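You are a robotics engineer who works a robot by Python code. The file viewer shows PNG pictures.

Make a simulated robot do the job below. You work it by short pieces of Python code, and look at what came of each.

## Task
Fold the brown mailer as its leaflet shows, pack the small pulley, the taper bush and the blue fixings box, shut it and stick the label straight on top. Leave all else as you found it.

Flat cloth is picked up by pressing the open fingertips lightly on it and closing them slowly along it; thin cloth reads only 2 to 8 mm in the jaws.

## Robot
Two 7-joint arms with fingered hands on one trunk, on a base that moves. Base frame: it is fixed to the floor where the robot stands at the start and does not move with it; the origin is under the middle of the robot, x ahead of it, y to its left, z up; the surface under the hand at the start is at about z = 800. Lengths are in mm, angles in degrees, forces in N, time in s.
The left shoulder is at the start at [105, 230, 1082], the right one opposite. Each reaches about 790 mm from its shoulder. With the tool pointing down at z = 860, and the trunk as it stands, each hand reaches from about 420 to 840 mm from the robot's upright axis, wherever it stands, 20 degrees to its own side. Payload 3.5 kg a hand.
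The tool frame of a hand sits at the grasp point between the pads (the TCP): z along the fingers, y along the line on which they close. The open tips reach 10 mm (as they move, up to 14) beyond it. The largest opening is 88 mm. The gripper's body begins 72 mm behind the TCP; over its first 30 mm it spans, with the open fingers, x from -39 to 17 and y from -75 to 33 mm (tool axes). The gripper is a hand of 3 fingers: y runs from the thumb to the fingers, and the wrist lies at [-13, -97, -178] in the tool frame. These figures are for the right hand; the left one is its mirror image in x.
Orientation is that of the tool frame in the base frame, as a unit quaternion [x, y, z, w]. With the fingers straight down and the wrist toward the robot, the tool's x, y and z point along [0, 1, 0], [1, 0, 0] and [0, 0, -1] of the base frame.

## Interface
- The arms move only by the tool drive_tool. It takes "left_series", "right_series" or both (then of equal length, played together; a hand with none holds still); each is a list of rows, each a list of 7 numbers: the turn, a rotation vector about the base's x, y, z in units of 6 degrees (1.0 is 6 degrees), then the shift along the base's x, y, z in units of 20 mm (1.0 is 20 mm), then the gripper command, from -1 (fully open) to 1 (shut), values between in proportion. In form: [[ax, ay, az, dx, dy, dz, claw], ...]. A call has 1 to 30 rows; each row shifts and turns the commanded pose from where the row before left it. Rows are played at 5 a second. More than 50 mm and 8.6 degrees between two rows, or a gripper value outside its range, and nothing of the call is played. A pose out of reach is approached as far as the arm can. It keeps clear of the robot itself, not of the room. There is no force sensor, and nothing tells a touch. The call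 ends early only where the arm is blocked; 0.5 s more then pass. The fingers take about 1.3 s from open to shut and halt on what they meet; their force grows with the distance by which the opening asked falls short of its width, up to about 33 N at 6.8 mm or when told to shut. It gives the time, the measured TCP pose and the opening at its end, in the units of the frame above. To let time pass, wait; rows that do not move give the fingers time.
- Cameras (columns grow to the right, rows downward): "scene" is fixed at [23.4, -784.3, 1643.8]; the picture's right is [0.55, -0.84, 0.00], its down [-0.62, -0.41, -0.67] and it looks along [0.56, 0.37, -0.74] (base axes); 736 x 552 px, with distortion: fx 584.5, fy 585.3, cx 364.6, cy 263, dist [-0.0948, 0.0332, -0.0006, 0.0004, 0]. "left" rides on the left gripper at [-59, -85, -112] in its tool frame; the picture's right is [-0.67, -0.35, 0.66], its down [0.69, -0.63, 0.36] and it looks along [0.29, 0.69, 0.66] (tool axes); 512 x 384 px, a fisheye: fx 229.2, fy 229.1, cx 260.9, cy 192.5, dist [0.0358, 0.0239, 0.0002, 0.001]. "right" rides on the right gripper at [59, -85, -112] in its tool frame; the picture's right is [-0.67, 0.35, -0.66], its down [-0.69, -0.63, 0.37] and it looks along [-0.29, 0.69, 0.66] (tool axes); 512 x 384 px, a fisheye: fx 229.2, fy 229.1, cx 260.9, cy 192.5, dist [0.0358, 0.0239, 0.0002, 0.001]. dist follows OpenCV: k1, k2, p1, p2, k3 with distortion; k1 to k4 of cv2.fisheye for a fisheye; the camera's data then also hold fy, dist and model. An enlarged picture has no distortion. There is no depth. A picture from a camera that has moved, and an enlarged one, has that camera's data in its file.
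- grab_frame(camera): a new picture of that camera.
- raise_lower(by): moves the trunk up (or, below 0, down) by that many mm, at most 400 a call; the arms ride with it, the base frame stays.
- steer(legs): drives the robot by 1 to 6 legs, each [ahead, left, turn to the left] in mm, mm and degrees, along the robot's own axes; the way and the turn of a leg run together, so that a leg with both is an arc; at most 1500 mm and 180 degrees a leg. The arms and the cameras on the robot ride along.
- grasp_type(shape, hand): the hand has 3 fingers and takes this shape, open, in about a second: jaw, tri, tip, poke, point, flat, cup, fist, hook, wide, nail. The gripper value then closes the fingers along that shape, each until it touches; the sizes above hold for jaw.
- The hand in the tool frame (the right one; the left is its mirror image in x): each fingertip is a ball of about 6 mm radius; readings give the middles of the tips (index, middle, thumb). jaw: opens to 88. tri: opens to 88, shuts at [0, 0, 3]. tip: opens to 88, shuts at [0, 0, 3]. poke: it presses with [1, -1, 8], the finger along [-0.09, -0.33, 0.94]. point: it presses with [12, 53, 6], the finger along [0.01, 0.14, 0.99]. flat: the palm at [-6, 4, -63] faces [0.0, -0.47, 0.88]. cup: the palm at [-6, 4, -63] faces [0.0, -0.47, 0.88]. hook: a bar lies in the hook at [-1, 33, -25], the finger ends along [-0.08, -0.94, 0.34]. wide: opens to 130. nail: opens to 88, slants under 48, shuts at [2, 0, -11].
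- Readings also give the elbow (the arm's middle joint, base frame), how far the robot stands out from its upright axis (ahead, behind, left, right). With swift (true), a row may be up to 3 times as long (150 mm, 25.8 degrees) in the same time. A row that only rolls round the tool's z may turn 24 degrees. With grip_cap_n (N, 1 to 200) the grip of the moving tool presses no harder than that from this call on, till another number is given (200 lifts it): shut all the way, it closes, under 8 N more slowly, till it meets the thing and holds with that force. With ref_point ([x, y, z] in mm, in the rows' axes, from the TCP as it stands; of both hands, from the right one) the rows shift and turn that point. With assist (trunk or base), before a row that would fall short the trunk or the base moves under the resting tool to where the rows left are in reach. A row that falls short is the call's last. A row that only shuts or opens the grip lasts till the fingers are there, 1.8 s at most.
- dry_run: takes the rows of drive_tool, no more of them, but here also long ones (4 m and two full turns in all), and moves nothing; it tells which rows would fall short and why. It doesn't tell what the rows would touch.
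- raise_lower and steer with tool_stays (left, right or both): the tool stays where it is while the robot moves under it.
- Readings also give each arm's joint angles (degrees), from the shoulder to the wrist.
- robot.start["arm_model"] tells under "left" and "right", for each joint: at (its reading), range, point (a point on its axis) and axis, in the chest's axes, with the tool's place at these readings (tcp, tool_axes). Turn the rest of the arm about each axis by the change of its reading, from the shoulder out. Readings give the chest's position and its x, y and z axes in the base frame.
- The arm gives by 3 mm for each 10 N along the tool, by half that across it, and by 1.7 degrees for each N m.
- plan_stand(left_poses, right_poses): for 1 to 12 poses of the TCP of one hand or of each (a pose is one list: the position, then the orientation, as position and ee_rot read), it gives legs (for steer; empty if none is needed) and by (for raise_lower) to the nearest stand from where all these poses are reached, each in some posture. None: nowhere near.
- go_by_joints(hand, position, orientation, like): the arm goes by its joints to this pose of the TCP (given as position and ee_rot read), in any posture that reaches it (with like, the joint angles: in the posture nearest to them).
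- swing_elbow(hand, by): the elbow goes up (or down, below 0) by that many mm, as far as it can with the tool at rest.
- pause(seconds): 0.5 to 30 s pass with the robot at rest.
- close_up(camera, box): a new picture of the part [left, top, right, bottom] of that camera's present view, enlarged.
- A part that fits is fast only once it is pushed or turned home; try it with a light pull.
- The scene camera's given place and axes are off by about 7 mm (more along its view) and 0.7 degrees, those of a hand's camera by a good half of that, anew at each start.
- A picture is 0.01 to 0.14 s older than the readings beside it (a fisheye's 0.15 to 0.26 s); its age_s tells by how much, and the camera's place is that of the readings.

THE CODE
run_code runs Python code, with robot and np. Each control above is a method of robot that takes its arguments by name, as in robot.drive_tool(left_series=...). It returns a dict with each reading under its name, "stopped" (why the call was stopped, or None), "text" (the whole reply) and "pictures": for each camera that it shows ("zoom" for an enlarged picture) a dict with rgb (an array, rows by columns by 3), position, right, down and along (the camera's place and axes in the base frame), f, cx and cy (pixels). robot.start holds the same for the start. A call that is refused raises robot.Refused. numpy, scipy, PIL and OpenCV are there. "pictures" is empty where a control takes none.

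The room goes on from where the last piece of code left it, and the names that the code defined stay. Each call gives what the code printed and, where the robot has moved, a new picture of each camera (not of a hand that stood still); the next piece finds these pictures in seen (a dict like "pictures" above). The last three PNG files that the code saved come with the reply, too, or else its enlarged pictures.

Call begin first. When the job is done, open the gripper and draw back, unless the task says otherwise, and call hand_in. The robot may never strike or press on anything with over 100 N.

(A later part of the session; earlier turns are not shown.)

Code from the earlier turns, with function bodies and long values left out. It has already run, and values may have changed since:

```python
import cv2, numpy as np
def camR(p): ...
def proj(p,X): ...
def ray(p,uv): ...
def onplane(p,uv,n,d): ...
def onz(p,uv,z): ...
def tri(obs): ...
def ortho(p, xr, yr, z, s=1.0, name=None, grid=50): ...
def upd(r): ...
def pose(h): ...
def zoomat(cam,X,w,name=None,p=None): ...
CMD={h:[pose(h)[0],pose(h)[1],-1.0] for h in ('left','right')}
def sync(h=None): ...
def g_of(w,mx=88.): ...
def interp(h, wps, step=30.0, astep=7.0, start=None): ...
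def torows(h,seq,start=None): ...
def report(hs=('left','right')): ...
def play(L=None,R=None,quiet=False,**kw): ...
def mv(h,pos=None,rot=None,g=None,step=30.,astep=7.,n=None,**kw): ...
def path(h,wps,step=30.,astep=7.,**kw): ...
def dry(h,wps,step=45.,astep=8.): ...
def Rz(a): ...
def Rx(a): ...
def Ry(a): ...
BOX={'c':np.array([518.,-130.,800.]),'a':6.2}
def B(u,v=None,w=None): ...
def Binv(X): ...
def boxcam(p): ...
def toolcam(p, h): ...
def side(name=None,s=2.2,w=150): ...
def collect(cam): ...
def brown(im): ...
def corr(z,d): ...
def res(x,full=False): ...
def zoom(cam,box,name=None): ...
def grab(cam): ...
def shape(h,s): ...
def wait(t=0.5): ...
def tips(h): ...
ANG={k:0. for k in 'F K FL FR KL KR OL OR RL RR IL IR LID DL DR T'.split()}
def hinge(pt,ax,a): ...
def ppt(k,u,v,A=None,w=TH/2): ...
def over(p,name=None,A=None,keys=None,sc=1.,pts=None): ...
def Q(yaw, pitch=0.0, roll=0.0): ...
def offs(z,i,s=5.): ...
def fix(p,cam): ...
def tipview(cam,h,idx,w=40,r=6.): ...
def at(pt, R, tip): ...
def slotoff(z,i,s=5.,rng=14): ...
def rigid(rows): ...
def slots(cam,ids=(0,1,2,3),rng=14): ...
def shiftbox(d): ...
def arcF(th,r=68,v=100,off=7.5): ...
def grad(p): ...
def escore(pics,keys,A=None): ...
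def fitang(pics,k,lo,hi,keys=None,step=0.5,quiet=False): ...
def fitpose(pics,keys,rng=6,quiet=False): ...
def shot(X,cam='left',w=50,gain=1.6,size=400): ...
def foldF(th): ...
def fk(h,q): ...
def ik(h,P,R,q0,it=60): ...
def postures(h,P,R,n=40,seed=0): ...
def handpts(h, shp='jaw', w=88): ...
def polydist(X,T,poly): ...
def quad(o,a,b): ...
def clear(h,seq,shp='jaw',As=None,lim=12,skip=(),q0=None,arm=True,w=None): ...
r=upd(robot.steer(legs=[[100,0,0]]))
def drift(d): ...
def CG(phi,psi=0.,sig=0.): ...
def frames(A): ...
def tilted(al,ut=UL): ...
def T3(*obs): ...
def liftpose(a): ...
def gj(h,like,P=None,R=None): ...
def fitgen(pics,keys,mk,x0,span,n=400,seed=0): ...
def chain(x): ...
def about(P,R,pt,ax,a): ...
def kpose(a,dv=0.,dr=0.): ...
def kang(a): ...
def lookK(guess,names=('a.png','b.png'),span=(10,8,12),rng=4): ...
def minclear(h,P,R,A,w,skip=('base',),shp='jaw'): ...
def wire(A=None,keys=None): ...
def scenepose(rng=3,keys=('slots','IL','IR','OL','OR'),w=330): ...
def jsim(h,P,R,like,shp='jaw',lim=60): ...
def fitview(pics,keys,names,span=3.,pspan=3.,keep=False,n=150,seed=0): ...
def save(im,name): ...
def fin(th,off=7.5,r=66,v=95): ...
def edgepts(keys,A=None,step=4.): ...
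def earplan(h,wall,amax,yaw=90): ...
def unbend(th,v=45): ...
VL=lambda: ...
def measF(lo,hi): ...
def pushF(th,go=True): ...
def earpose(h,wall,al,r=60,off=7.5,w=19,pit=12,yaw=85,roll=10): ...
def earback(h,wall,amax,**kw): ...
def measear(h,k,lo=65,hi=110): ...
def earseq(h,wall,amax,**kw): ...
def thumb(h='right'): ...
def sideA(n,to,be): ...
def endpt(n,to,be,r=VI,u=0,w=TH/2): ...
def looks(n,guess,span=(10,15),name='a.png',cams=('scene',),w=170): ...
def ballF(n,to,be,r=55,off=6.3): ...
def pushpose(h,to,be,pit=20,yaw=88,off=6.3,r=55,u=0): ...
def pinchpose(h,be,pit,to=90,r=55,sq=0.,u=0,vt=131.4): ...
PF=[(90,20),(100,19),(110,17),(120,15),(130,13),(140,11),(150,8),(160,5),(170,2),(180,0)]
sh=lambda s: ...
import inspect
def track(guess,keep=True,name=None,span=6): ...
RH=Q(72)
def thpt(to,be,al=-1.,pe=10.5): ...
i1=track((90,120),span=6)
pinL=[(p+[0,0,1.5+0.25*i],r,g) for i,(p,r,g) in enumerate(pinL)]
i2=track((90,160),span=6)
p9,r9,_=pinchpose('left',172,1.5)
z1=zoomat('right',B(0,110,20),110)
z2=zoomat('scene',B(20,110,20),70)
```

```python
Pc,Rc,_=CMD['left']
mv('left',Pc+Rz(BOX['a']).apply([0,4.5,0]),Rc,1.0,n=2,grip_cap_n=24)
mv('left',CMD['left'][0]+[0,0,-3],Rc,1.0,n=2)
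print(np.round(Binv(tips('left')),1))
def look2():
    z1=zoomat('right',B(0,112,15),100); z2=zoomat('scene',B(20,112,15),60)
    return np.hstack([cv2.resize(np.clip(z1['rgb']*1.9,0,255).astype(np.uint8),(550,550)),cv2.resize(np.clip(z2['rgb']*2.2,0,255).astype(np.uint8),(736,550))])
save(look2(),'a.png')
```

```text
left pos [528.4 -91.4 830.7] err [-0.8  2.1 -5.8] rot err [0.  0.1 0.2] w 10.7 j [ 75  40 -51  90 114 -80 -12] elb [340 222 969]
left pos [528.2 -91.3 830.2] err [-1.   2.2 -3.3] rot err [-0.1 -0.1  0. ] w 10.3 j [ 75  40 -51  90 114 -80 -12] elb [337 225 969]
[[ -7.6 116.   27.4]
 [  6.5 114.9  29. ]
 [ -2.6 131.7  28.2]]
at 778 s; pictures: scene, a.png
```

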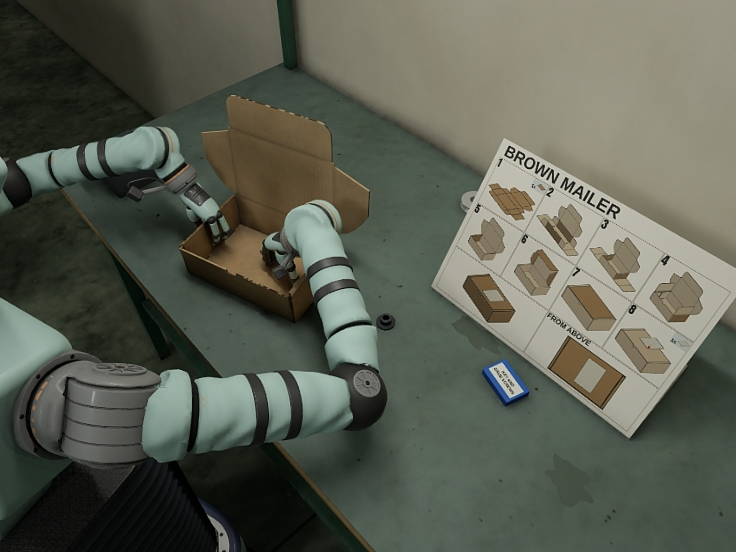

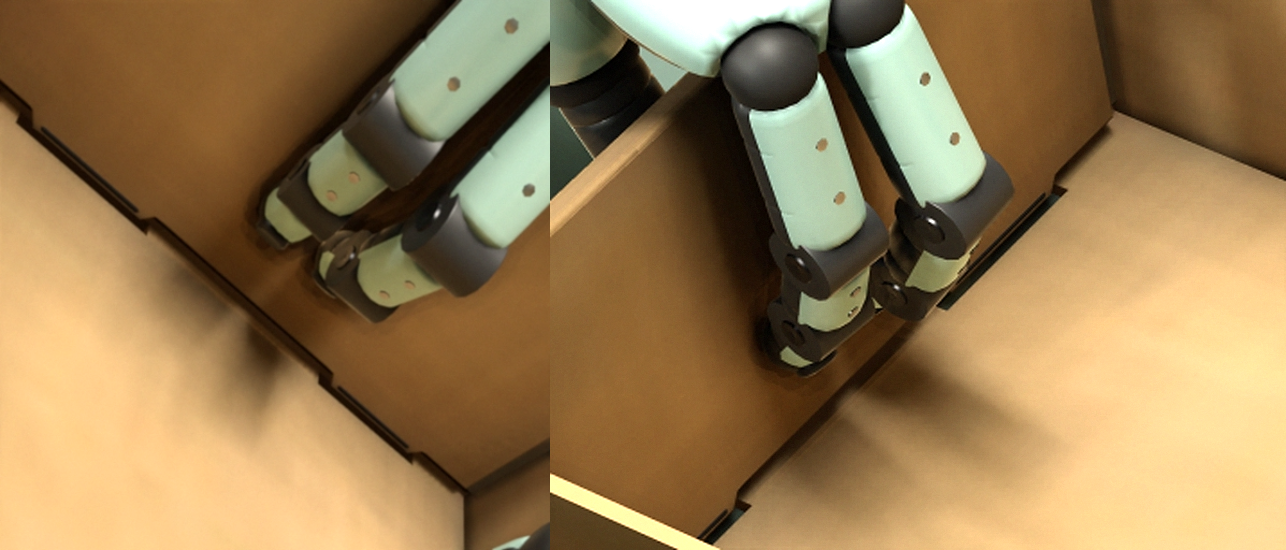

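```python
Pc,Rc,_=CMD['left']
P2,R2=about(Pc,Rc,thumb('left'),(1,0,0),4)
mv('left',P2+[0,0,-2.5],R2,1.0,n=3)
a1=look2()
mv('left',P2+[0,0,-2.5],R2,g_of(24),n=4)
wait(0.5)
a2=look2(); print(np.round(Binv(tips('left')),1))
save(np.vstack([a1,a2]),'a.png')
```

```text
left pos [529.  -92.  830.1] err [-0.2  1.8 -0.2] rot err [ 0.1 -0.3 -0.3] w 10.4 j [ 78  40 -53  89 114 -82 -10] elb [347 215 980]
left pos [529.1 -93.9 826.4] err [-0.1 -0.1 -3.9] rot err [ 0.1 -0.2 -0.2] w 26.8 j [ 78  40 -53  89 114 -82 -10] elb [348 215 976]
[[ -6.4 101.3  22.2]
 [  8.3 100.6  20.9]
 [ -1.  139.3  23.5]]
at 781 s; pictures: scene, left, a.png
```

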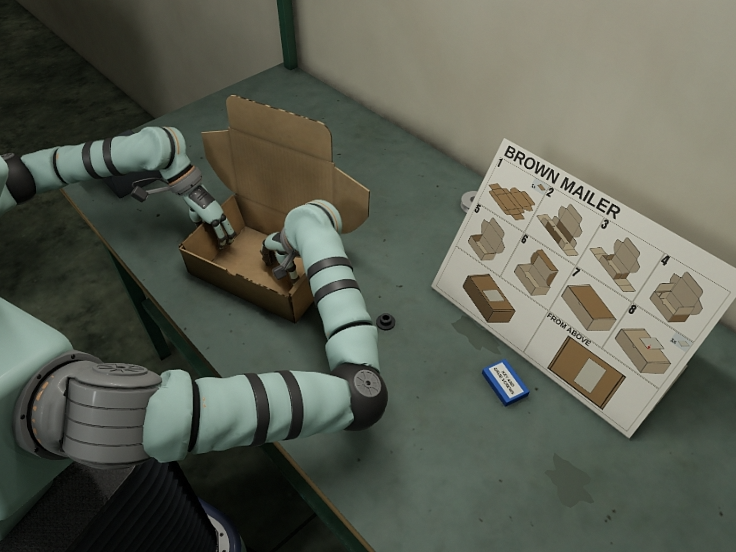

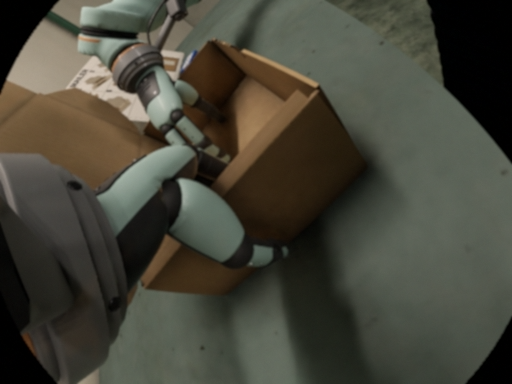

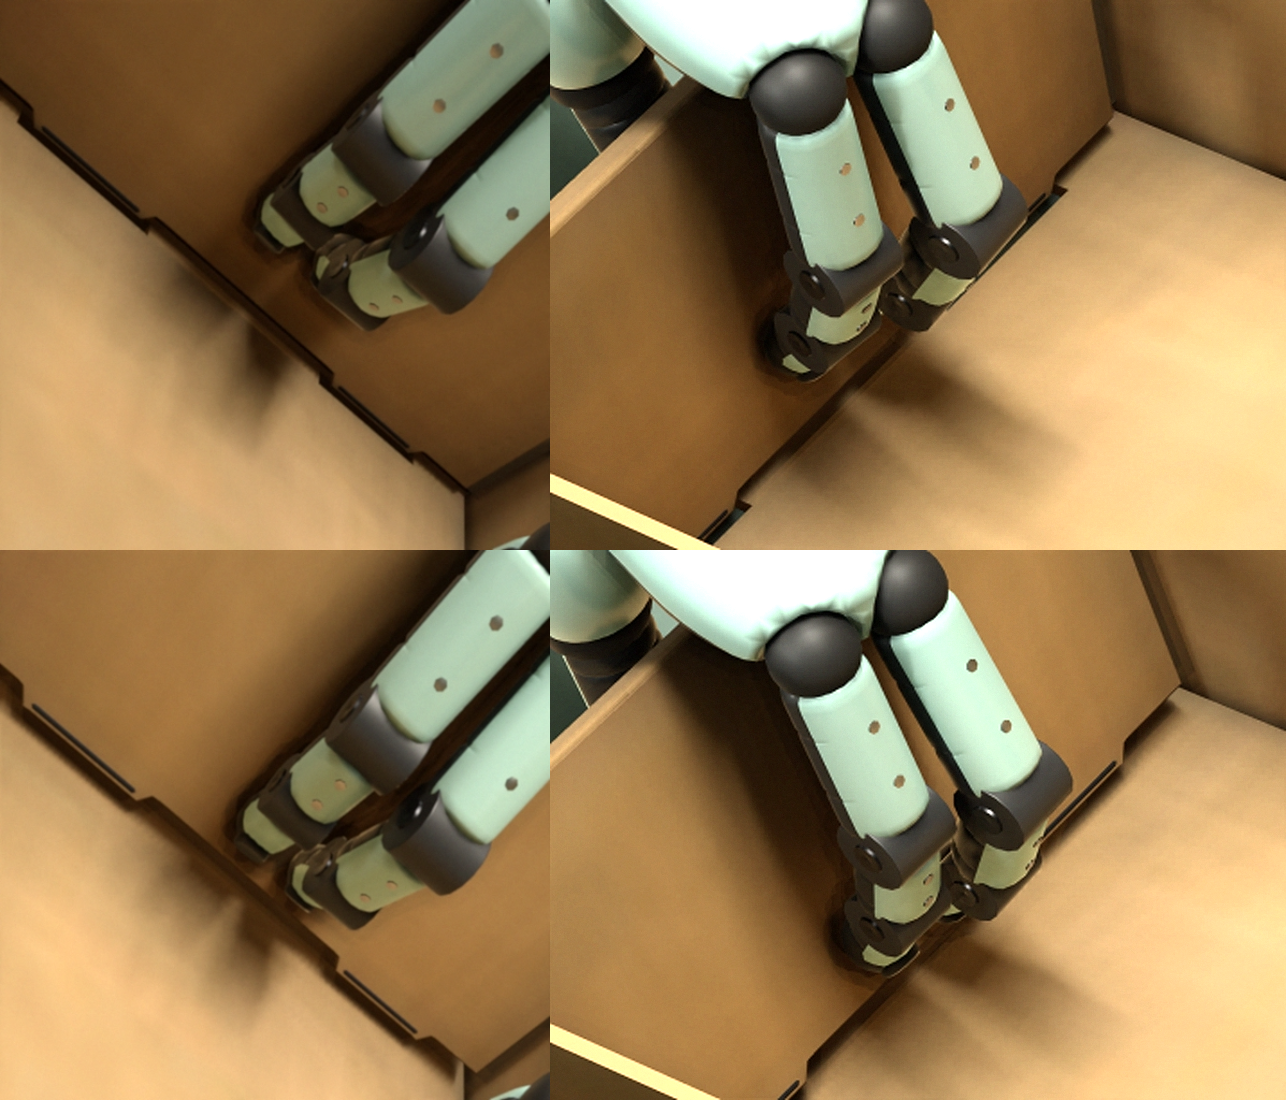

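```python
z1=zoomat('left',B(0,-112,10),110); save(np.clip(cv2.resize(z1['rgb'],(900,900))*2.4,0,255).astype(np.uint8),'a.png')
z2=zoomat('right',B(-40,-115,10),70); save(np.clip(cv2.resize(z2['rgb'],(900,900))*2.4,0,255).astype(np.uint8),'b.png')
z3=zoomat('left',B(-70,120,60),60); save(np.clip(cv2.resize(z3['rgb'],(900,900))*2,0,255).astype(np.uint8),'c.png')
```

```text
at 781 s; pictures: a.png, b.png, c.png
```

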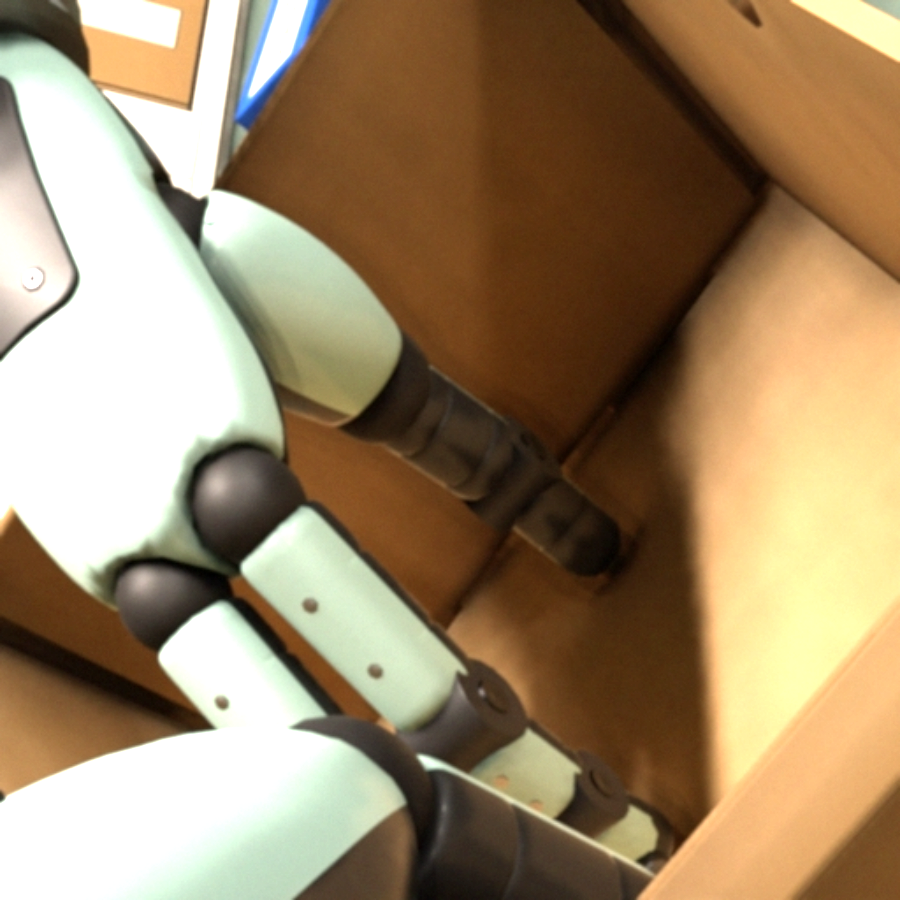

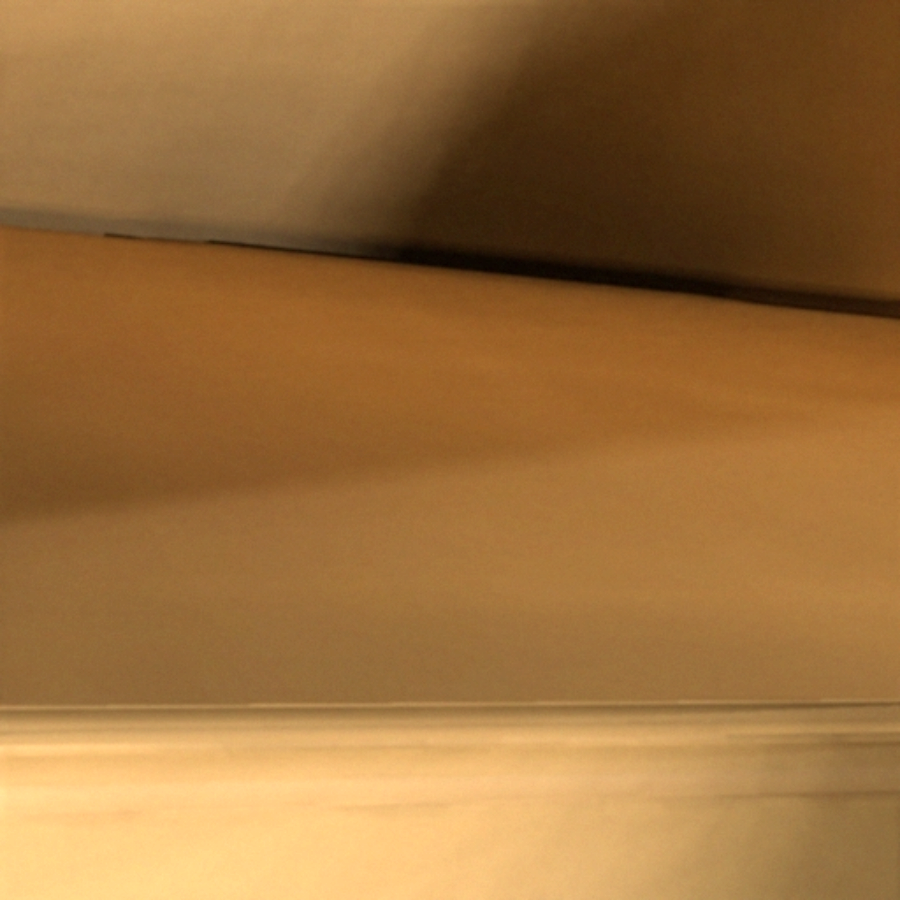

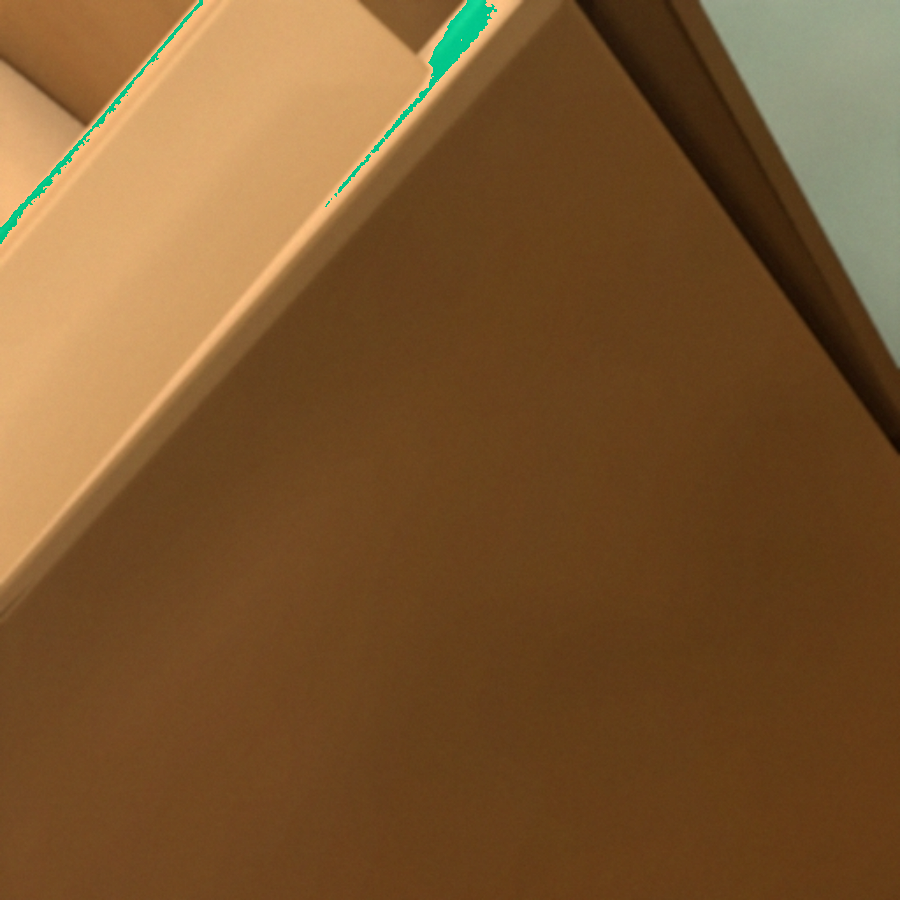

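```python
p9,r9,_=pinchpose('left',172,3)
p9=p9+[0,0,7.5]+Rz(BOX['a']).apply([0,2,0])
mv('left',p9+[0,0,-3],r9,g_of(24),n=2)
mv('left',p9,r9,g_of(12),n=3,grip_cap_n=26)
mv('left',p9+Rz(BOX['a']).apply([0,2.5,0]),r9,1.0,n=2)
print(np.round(Binv(tips('left')),1))
def look3():
    z1=zoomat('right',B(-42,114,4),45); z2=zoomat('scene',B(50,114,4),32)
    return np.hstack([cv2.resize(np.clip(z1['rgb']*2.3,0,255).astype(np.uint8),(400,400)),cv2.resize(np.clip(z2['rgb']*2.5,0,255).astype(np.uint8),(533,400))])
a1=look3(); save(a1,'a.png')
```

```text
left pos [529.1 -95.1 830.5] err [-0.3  0.8 -2.6] rot err [-0.1 -0.   0.1] w 24.2 j [ 75  40 -50  89 114 -79 -13] elb [341 222 964]
left pos [530.  -92.8 829.5] err [ 0.6  3.1 -6.6] rot err [ 0.1 -0.1  0.2] w 13.2 j [ 74  40 -50  90 114 -79 -13] elb [339 224 965]
left pos [528.7 -89.7 830.3] err [-0.5  3.7 -5.8] rot err [0.  0.1 0. ] w 8.2 j [ 74  41 -50  90 115 -79 -13] elb [339 225 963]
[[ -2.2 117.   28.4]
 [  8.1 116.6  28.5]
 [ -0.6 133.7  27.4]]
at 784 s; pictures: scene, left, a.png
```

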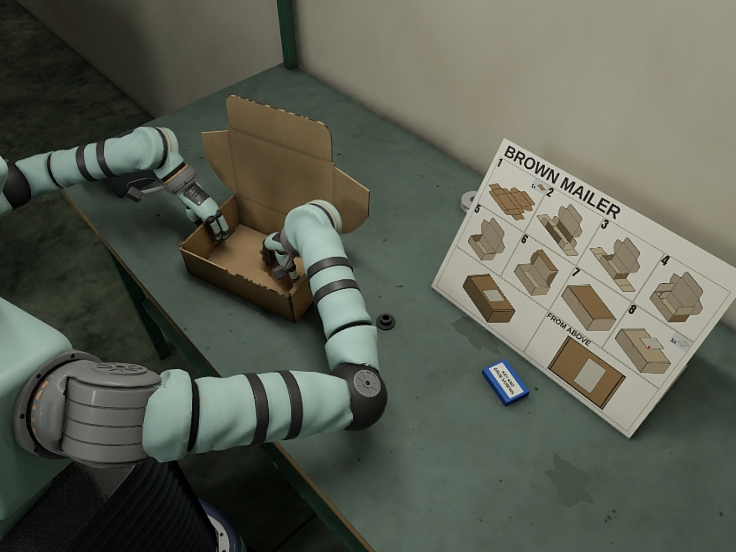

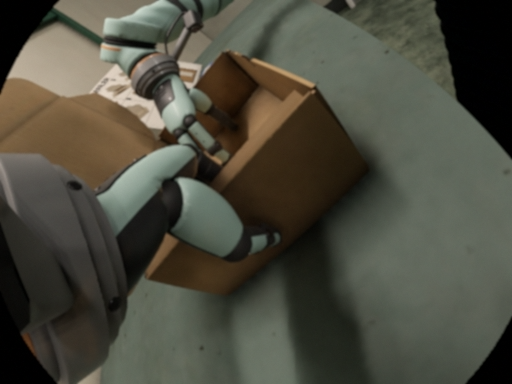

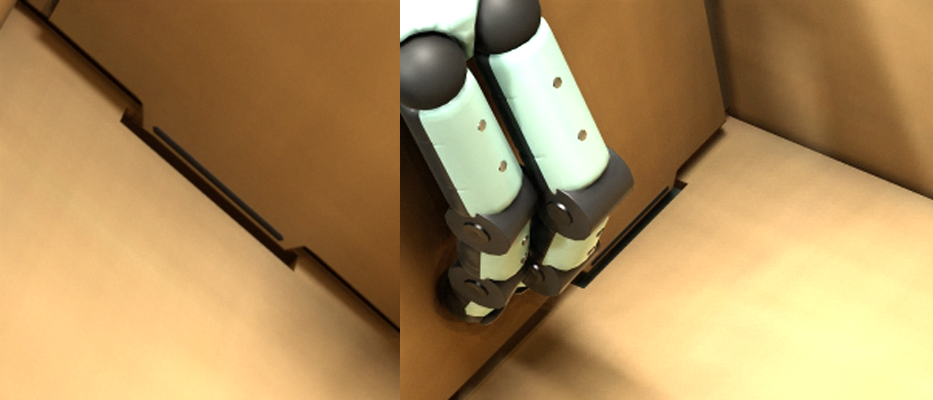

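```python
ims=[a1]; Pc,Rc,_=CMD['left']; Pc=Pc.copy(); piv=thumb('left')
for a,dz in ((5,-5),(10,-9)):
    P2,R2=about(Pc,Rc,piv,(1,0,0),a)
    mv('left',P2+[0,0,dz],R2,1.0,n=3); print(np.round(Binv(tips('left')),1))
    ims.append(look3())
save(np.vstack(ims),'a.png')
```

```text
left pos [528.1 -92.1 828.8] err [-1.1  2.  -1.2] rot err [-0.  -0.2  0. ] w 7.9 j [ 78  40 -53  89 114 -82 -10] elb [348 215 976]
[[ -7.3 115.2  25.4]
 [  8.3 114.9  27.7]
 [ -1.4 131.5  26.7]]
left pos [527.3 -92.9 828.3] err [-2.   1.8  3.5] rot err [-0.2 -0.6 -0.1] w 9.3 j [ 80  39 -56  88 113 -84  -6] elb [353 206 987]
[[ -3.5 116.   25.9]
 [  7.1 115.4  27.6]
 [ -1.9 131.   27. ]]
at 786 s; pictures: scene, left, a.png
```

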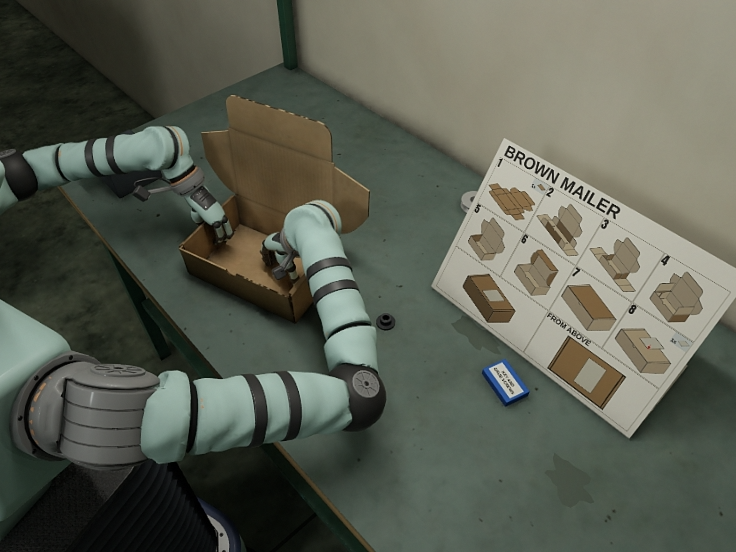

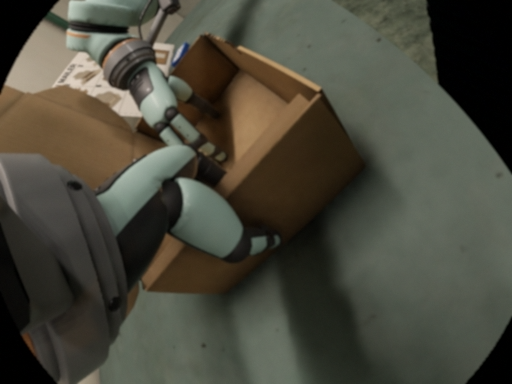

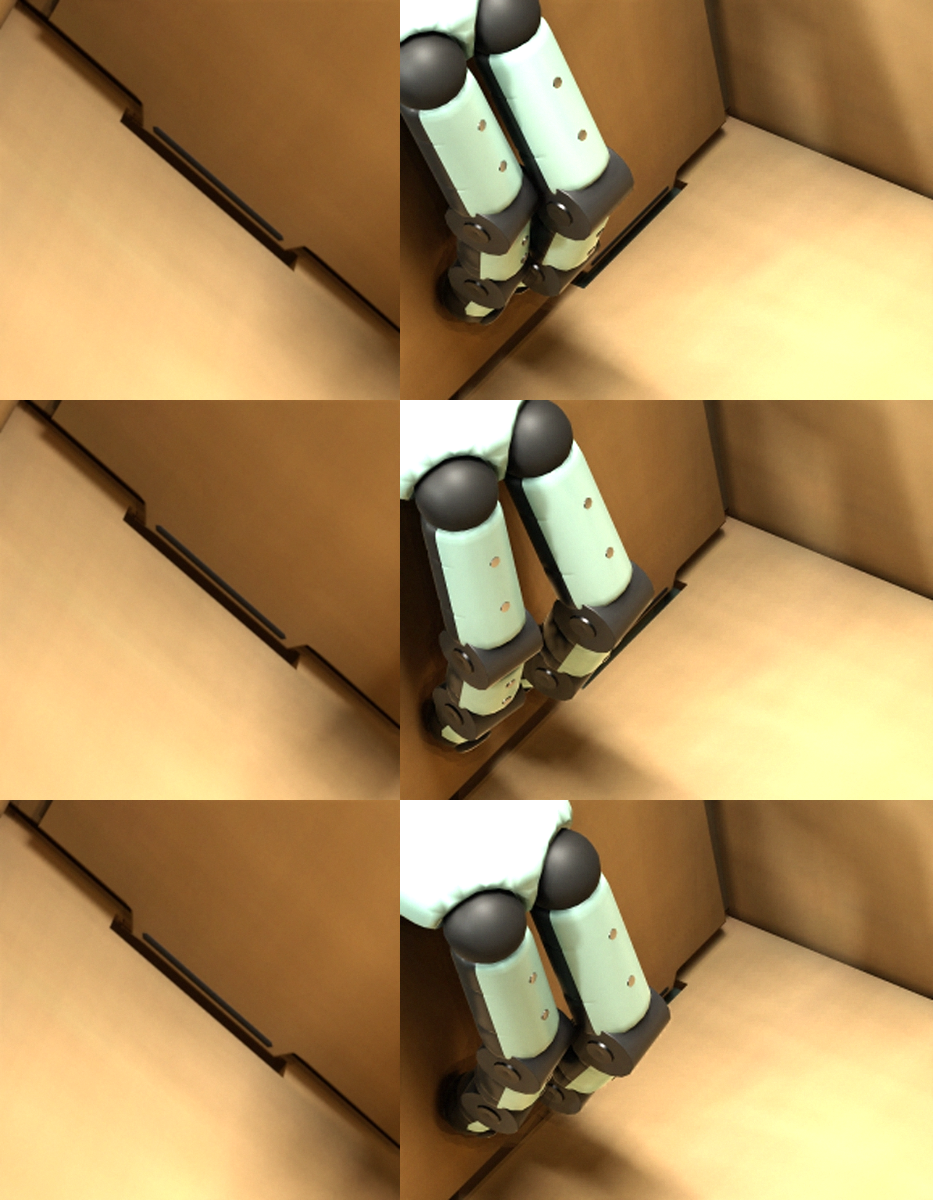

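```python
TK=np.array([1,-1,8.])
for yaw in (50,60,70):
    RP=Q(yaw,19)
    seq=[(B(5,-38,60),RH,CMD['right'][2]),(B(0,-20,115),RH,-1.),(at([-52,60,125],RP,TK),RP,-1.),(at([-52,117,100],RP,TK),RP,-1.),(at([-52,117,70],RP,TK),RP,-1.)]
    print(yaw); clear('right',seq,'jaw',lim=20,skip=('base',)); dry('right',seq)
```

```text
50
right 5 rows; ik err 0.1 q [ 61  42 -44 125  61 -75  54] | thumb/F -5.9@4, thumbtip/F -5.8@4, middletip/OL 19.0@4, middletip/RL 19.0@4
60
right 5 rows; ik err 0.1 q [ 60  42 -40 121  72 -69  36] | thumbtip/F 1.2@4, thumb/F 1.2@4
70
right 5 rows; ik err 0.1 q [ 59  41 -38 116  85 -68  19] | thumbtip/F 8.9@4, thumb/F 9.1@4
at 786 s; pictures: scene
```

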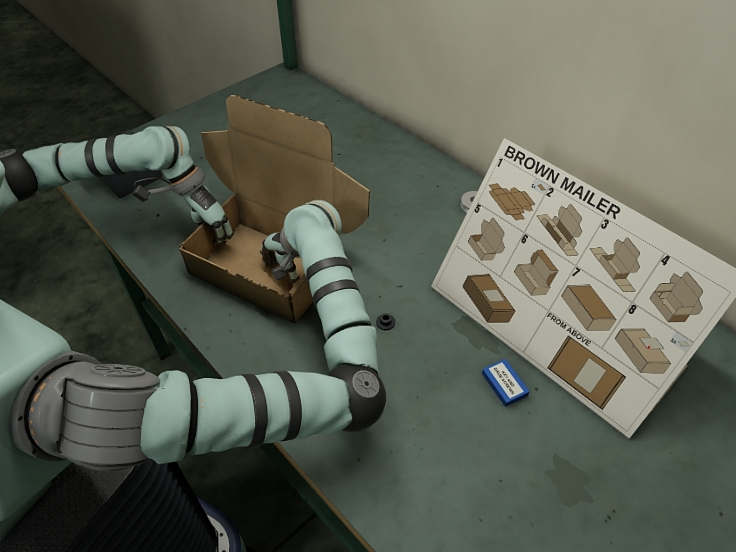

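```python
RP=Q(70,19); gR=CMD['right'][2]
path('right',[(B(5,-38,40),RH,gR),(B(-5,-30,125),RH,gR)],step=25)
shape('right','poke'); P_,R_=pose('right')[:2]; print(np.round(R_.inv().apply(tips('right')-P_),1), CMD['right'][2])
gP=CMD['right'][2]
seq=[(at([-50,40,125],RP,TK),RP,gP),(at([-52,116,97],RP,TK),RP,gP)]
print(dry('right',seq+[(at([-52,116,70],RP,TK),RP,gP)]))
```

```text
right pos [ 535.7 -245.8  923.9] err [-0.1 -1.1 -1.5] rot err [-0.5  0.4  0.3] w 70.1 j [ 72  59 -36 104 120 -90  10] elb [ 357 -556 1007]
[[  1.9   2.7   3.2]
 [ -7.9  -2.6 -35.4]
 [ 10.    3.1 -32.6]] -1.0
every row is in reach
right fingertips at the last pose, as now bent (base frame): [[477.0, -100.0, 877.0], [482.0, -120.0, 911.0], [467.0, -109.0, 910.0]]
at 790 s; pictures: scene, right
```

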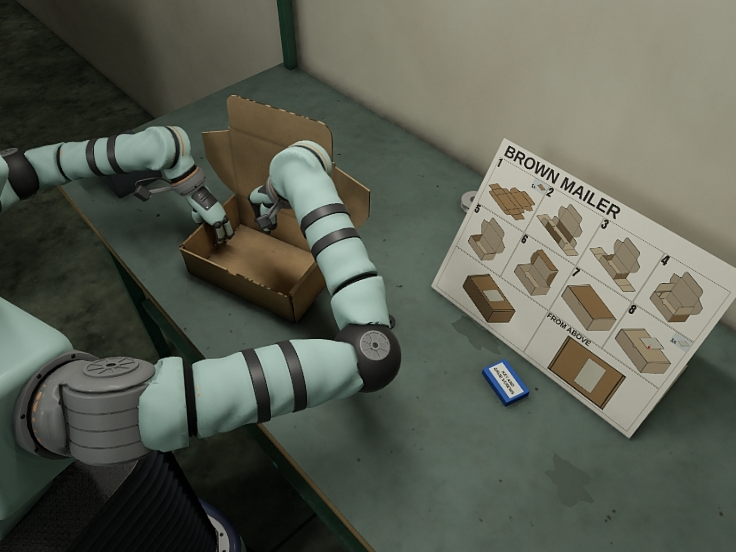

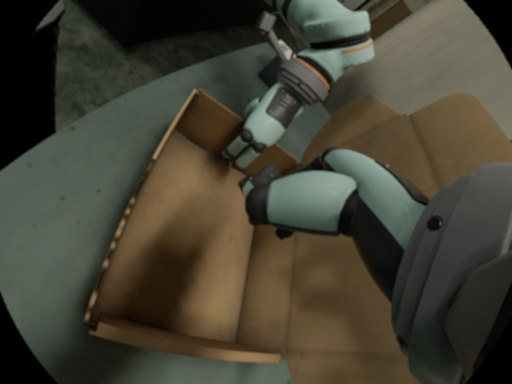

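```python
ANG.update({'OL':90,'RL':78,'IL':102})
pz=zoomat('scene',B(0,0,40),220)
A,ims=fitview([pz],['base','F','OL','IL','RL','K','OR','RR'],['OL','F'],span=3,pspan=4,keep=True); save(ims[0],'b.png')
TKB=np.array([1.9,2.7,3.2])
print(np.round([ppt('RL',-52,v,ANG,0) for v in (201.3,207.8)],1))
seq=[(at([-50,40,130],RP,TKB),RP,gP),(at([-52,100,112],RP,TKB),RP,gP),(at([-52,117,99],RP,TKB),RP,gP)]
path('right',seq,step=22); print(np.round(Binv(tips('right')),1))
X=B(-52,118,85); save(np.hstack([shot(X,'left',50,1.6,550),shot(X,'scene',50,1.8,550)]),'a.png')
```

```text
view fit: shift [-1.6 -1.1 -0.3] turn -0.07 {'OL': 90.2, 'F': 85.8} score 505
[[-52.  123.6  80.2]
 [-52.  117.3  81.5]]
right pos [ 479.  -106.8  901.1] err [ 0.9 -0.4 -0.4] rot err [-0.6  0.5  0.4] w 0.1 j [ 63  42 -36 117  89 -71  22] elb [ 363 -500  924]
[[-52.6 112.3  98.7]
 [-48.   94.3 137.6]
 [-59.1 101.1 132.2]]
at 792 s; pictures: scene, right, b.png, a.png
```

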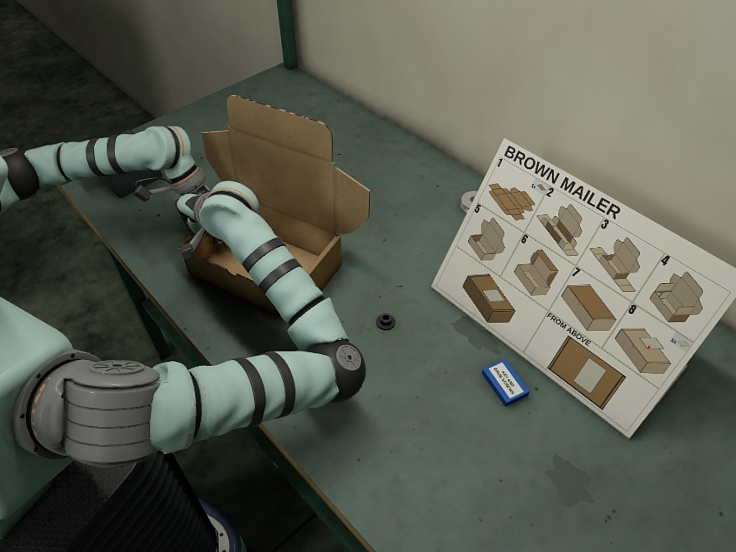

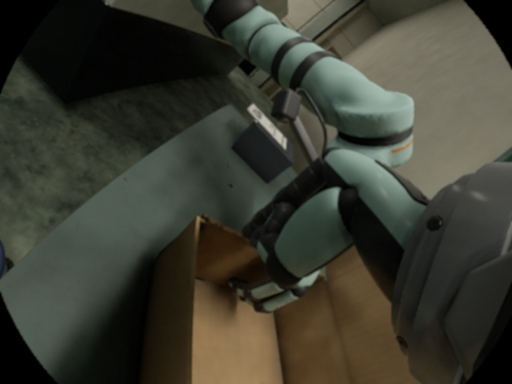

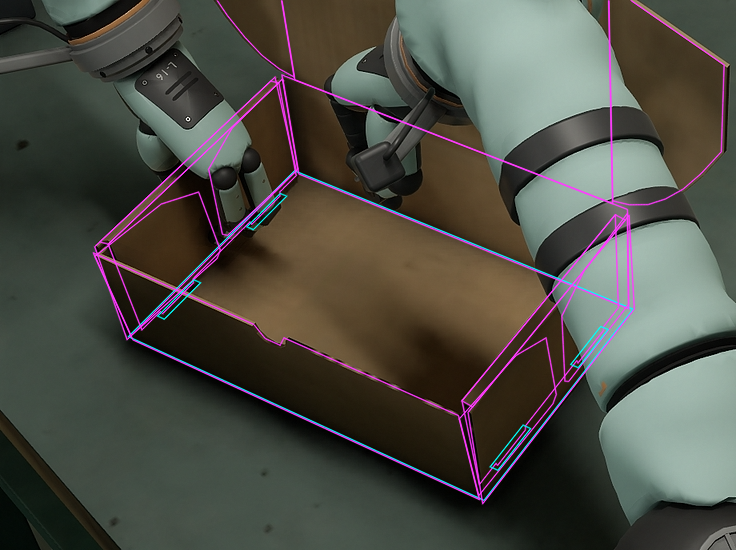

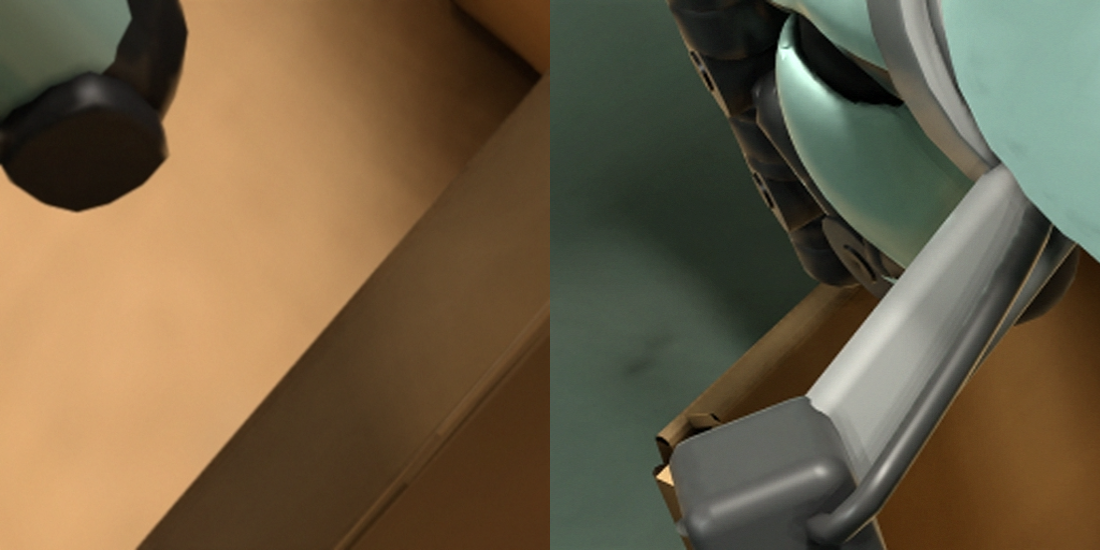

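```python
zl=zoomat('left',B(-52,116,90),70); zs=zoomat('scene',B(-52,116,90),60)
tp=tips('right')[0]
rim=[B(u,v,w) for u in range(-70,-20,10) for v,w in ((123.6,80.2),(117.3,81.5))]
over(zl,'a.png',keys=['RL'],sc=1.7,pts=[tp]); over(zs,'b.png',keys=['RL'],sc=1.2,pts=[tp]); print(Binv(tp),Binv(zl['position']))
```

```text
[-52.63 112.32  98.72] [-59.58 201.15 150.78]
at 792 s; pictures: a.png, b.png
```

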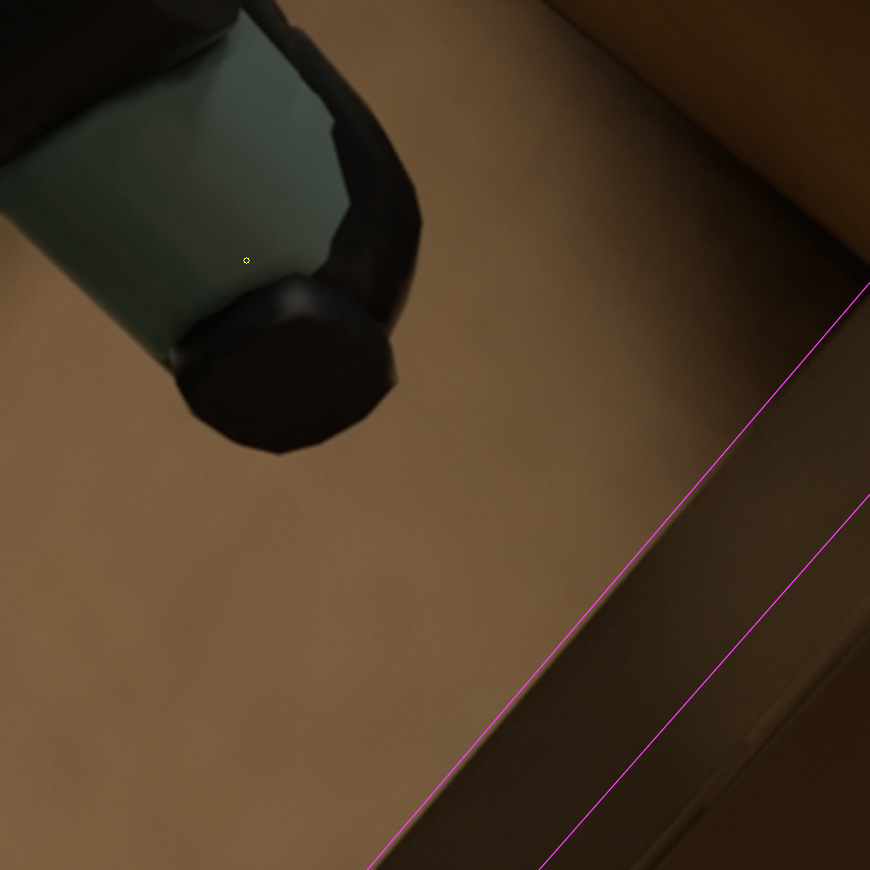

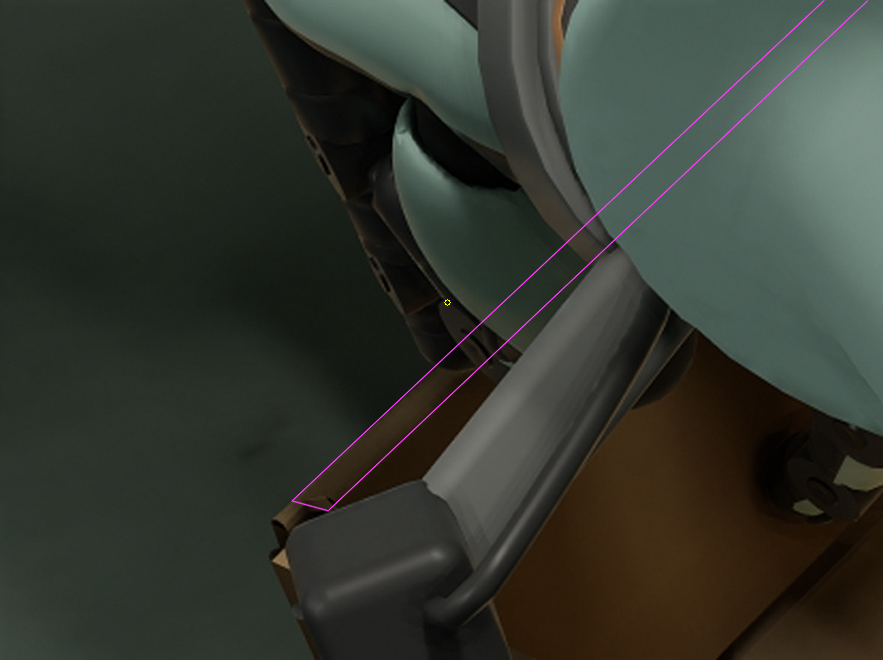

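```python
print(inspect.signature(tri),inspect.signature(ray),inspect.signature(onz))
def tri2(a,b):
    (o1,d1),(o2,d2)=a,b; M=np.array([d1,-d2]).T; t=np.linalg.lstsq(M,o2-o1,rcond=None)[0]; p1=o1+t[0]*d1; p2=o2+t[1]*d2; return (p1+p2)/2,np.linalg.norm(p1-p2)
r=ray(zl,292/1.7,265/1.7); print(r)
```

```text
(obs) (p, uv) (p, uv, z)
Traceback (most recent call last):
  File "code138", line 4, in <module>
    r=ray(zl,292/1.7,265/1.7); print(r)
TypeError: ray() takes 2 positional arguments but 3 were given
at 792 s; pictures: none, as the robot has not moved
```

```python
X=tri([(zl,(292/1.7,265/1.7)),(zs,(452/1.2,340/1.2))]); print(X)
X=X[0] if isinstance(X,tuple) else X
print(Binv(X))
for w in (79,80.5,82): print(w,Binv(onz(zl,(620/1.7,585/1.7),800.4+w)),Binv(onz(zl,(750/1.7,740/1.7),800.4+w)),Binv(onz(zs,(390/1.2,415/1.2),800.4+w)),Binv(onz(zs,(402/1.2,440/1.2),800.4+w)))
for w in (94,96,98,100): print(w,Binv(onz(zl,(292/1.7,265/1.7),800.4+w)),Binv(onz(zs,(452/1.2,340/1.2),800.4+w)))
```

```text
(array([ 475.46, -109.36,  895.78]), array([1., 1.]))
[-54.23 110.24  95.38]
79 [[-52.58 115.98  79.  ]] [[-52.21 127.48  79.  ]] [[-58.66 122.32  79.  ]] [[-61.43 117.97  79.  ]]
80.5 [[-52.73 117.76  80.5 ]] [[-52.37 129.02  80.5 ]] [[-59.65 121.02  80.5 ]] [[-62.42 116.67  80.5 ]]
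82 [[-52.88 119.54  82.  ]] [[-52.52 130.56  82.  ]] [[-60.64 119.72  82.  ]] [[-63.4  115.38  82.  ]]
94 [[-53.19 107.09  94.  ]] [[-54.41 111.27  94.  ]]
96 [[-53.41 110.4   96.  ]] [[-55.77 109.53  96.  ]]
98 [[-53.64 113.71  98.  ]] [[-57.13 107.79  98.  ]]
100 [[-53.86 117.03 100.  ]] [[-58.49 106.05 100.  ]]
at 792 s; pictures: none, as the robot has not moved
```

```python
RZ=Rz(BOX['a']); P0=CMD['right'][0]+RZ.apply([0,9,0])
def look4():
    return np.hstack([shot(B(-42,115,4),'right',40,2.6,400),shot(B(-54,119,86),'left',50,2.,400),shot(B(-54,119,86),'scene',40,2.,400)])
mv('right',P0,RP,n=2); mv('right',P0+[0,0,-7],RP,n=2); ims=[look4()]
for dz in (-12,-16):
    mv('right',P0+[0,0,dz],RP,n=2); print(np.round(Binv(tips('right'))[0],1)); ims.append(look4())
save(np.vstack(ims),'a.png')
```

```text
right pos [477.1 -97.8 900. ] err [-0.3 -0.3 -1.5] rot err [-0.7  0.5  0.6] w 0.1 j [ 64  41 -37 117  87 -71  23] elb [ 364 -492  926]
right pos [477.5 -96.8 894.8] err [0.1 0.7 0.3] rot err [-0.6  0.6  0.5] w 0.1 j [ 63  41 -38 117  86 -71  22] elb [ 364 -494  917]
right pos [477.4 -95.2 889.1] err [-0.   2.3 -0.4] rot err [-0.6  0.6  0.5] w 0.1 j [ 62  40 -38 117  86 -70  22] elb [ 361 -492  917]
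[-53.4 124.   86.7]
right pos [476.4 -97.5 887.6] err [-1.  -0.   2.1] rot err [-0.5  0.5  0.6] w 0.1 j [ 62  40 -38 117  86 -70  22] elb [ 361 -495  915]
[-52.6 125.1  85.6]
at 795 s; pictures: scene, right, a.png
```

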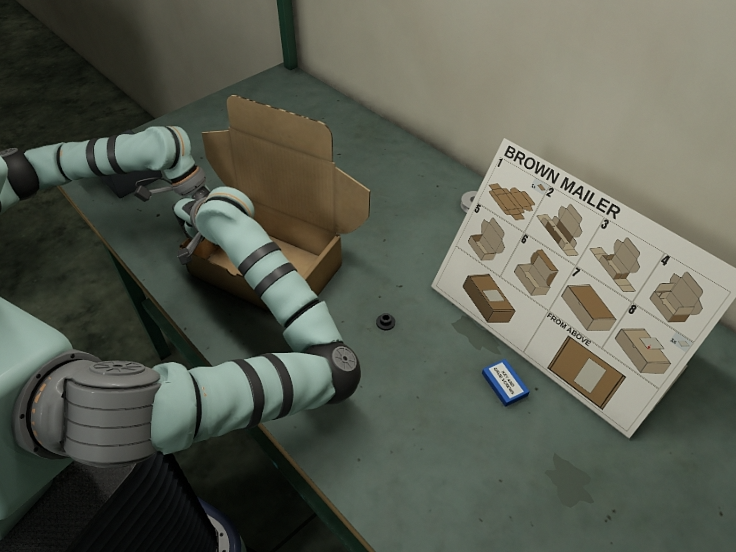

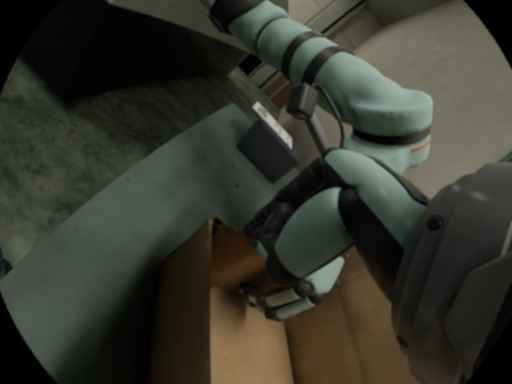

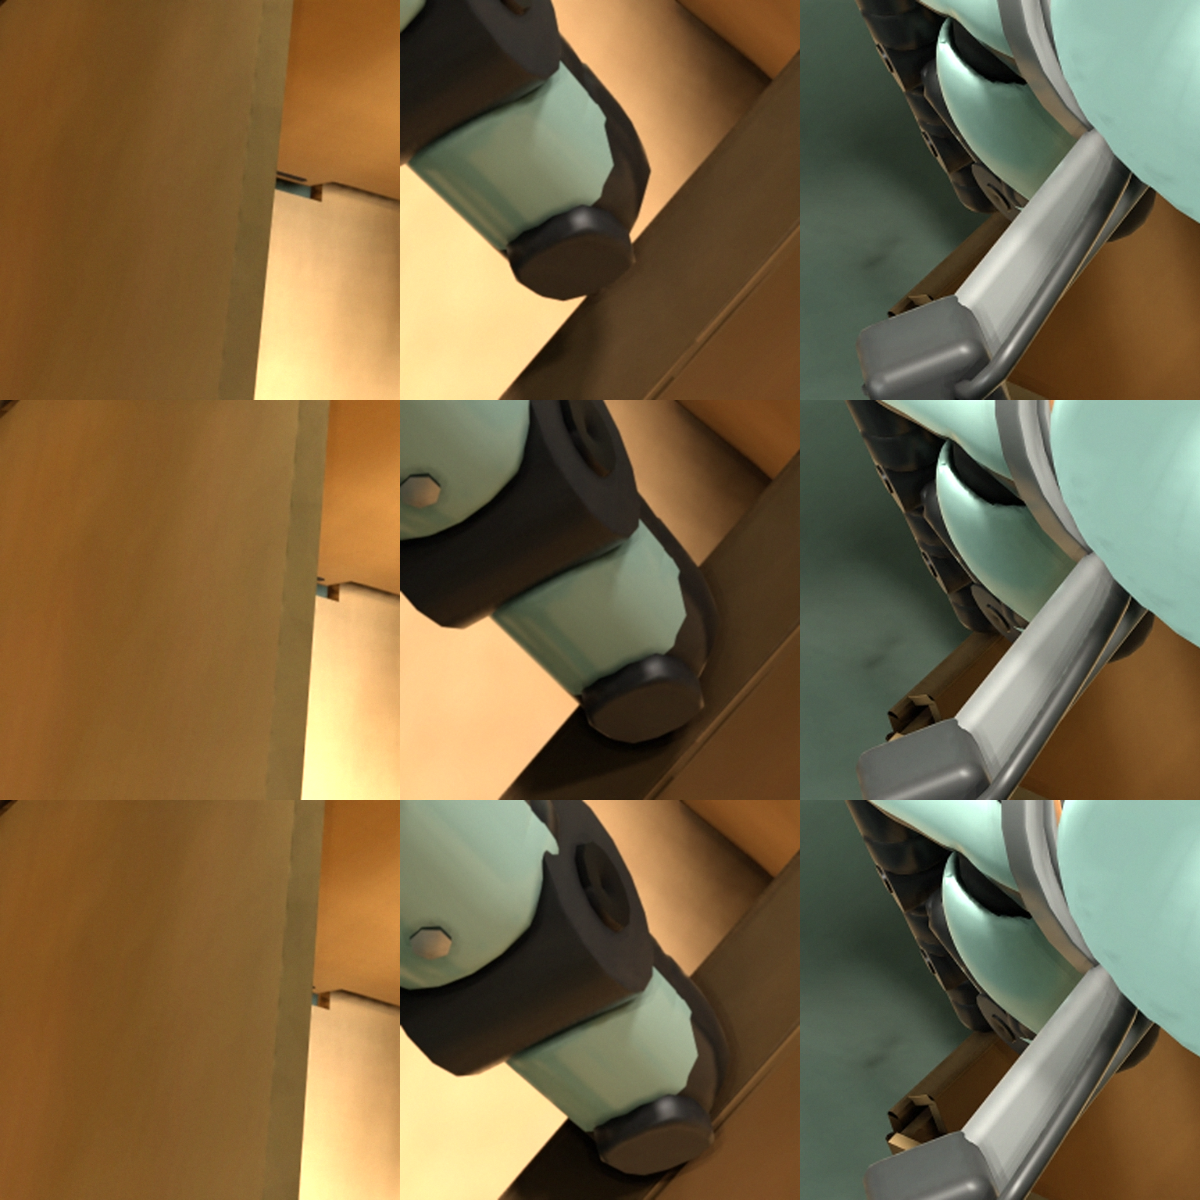

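```python
def look5():
    return np.hstack([shot(B(-24,116,3),'right',22,2.6,400),shot(B(-54,119,86),'left',50,2.,400),shot(B(-76,120,78),'scene',20,2.4,400)])
ims=[look5()]
for dz in (-19,-22):
    mv('right',P0+RZ.apply([0,-1.5,dz]),RP,n=2); print(np.round(Binv(tips('right'))[0],1)); ims.append(look5())
save(np.vstack(ims),'a.png')
```

```text
right pos [476.7 -97.2 887.9] err [-0.8  1.8  5.4] rot err [-0.3  0.3  0.4] w 0.1 j [ 62  40 -38 117  86 -70  21] elb [ 358 -494  917]
[-52.6 125.5  85.3]
right pos [476.6 -96.9 886.3] err [-0.9  2.1  6.8] rot err [-0.1  0.4  0.6] w 0.1 j [ 61  40 -38 117  85 -70  21] elb [ 360 -494  914]
[-52.9 127.3  84.1]
at 797 s; pictures: scene, a.png
```

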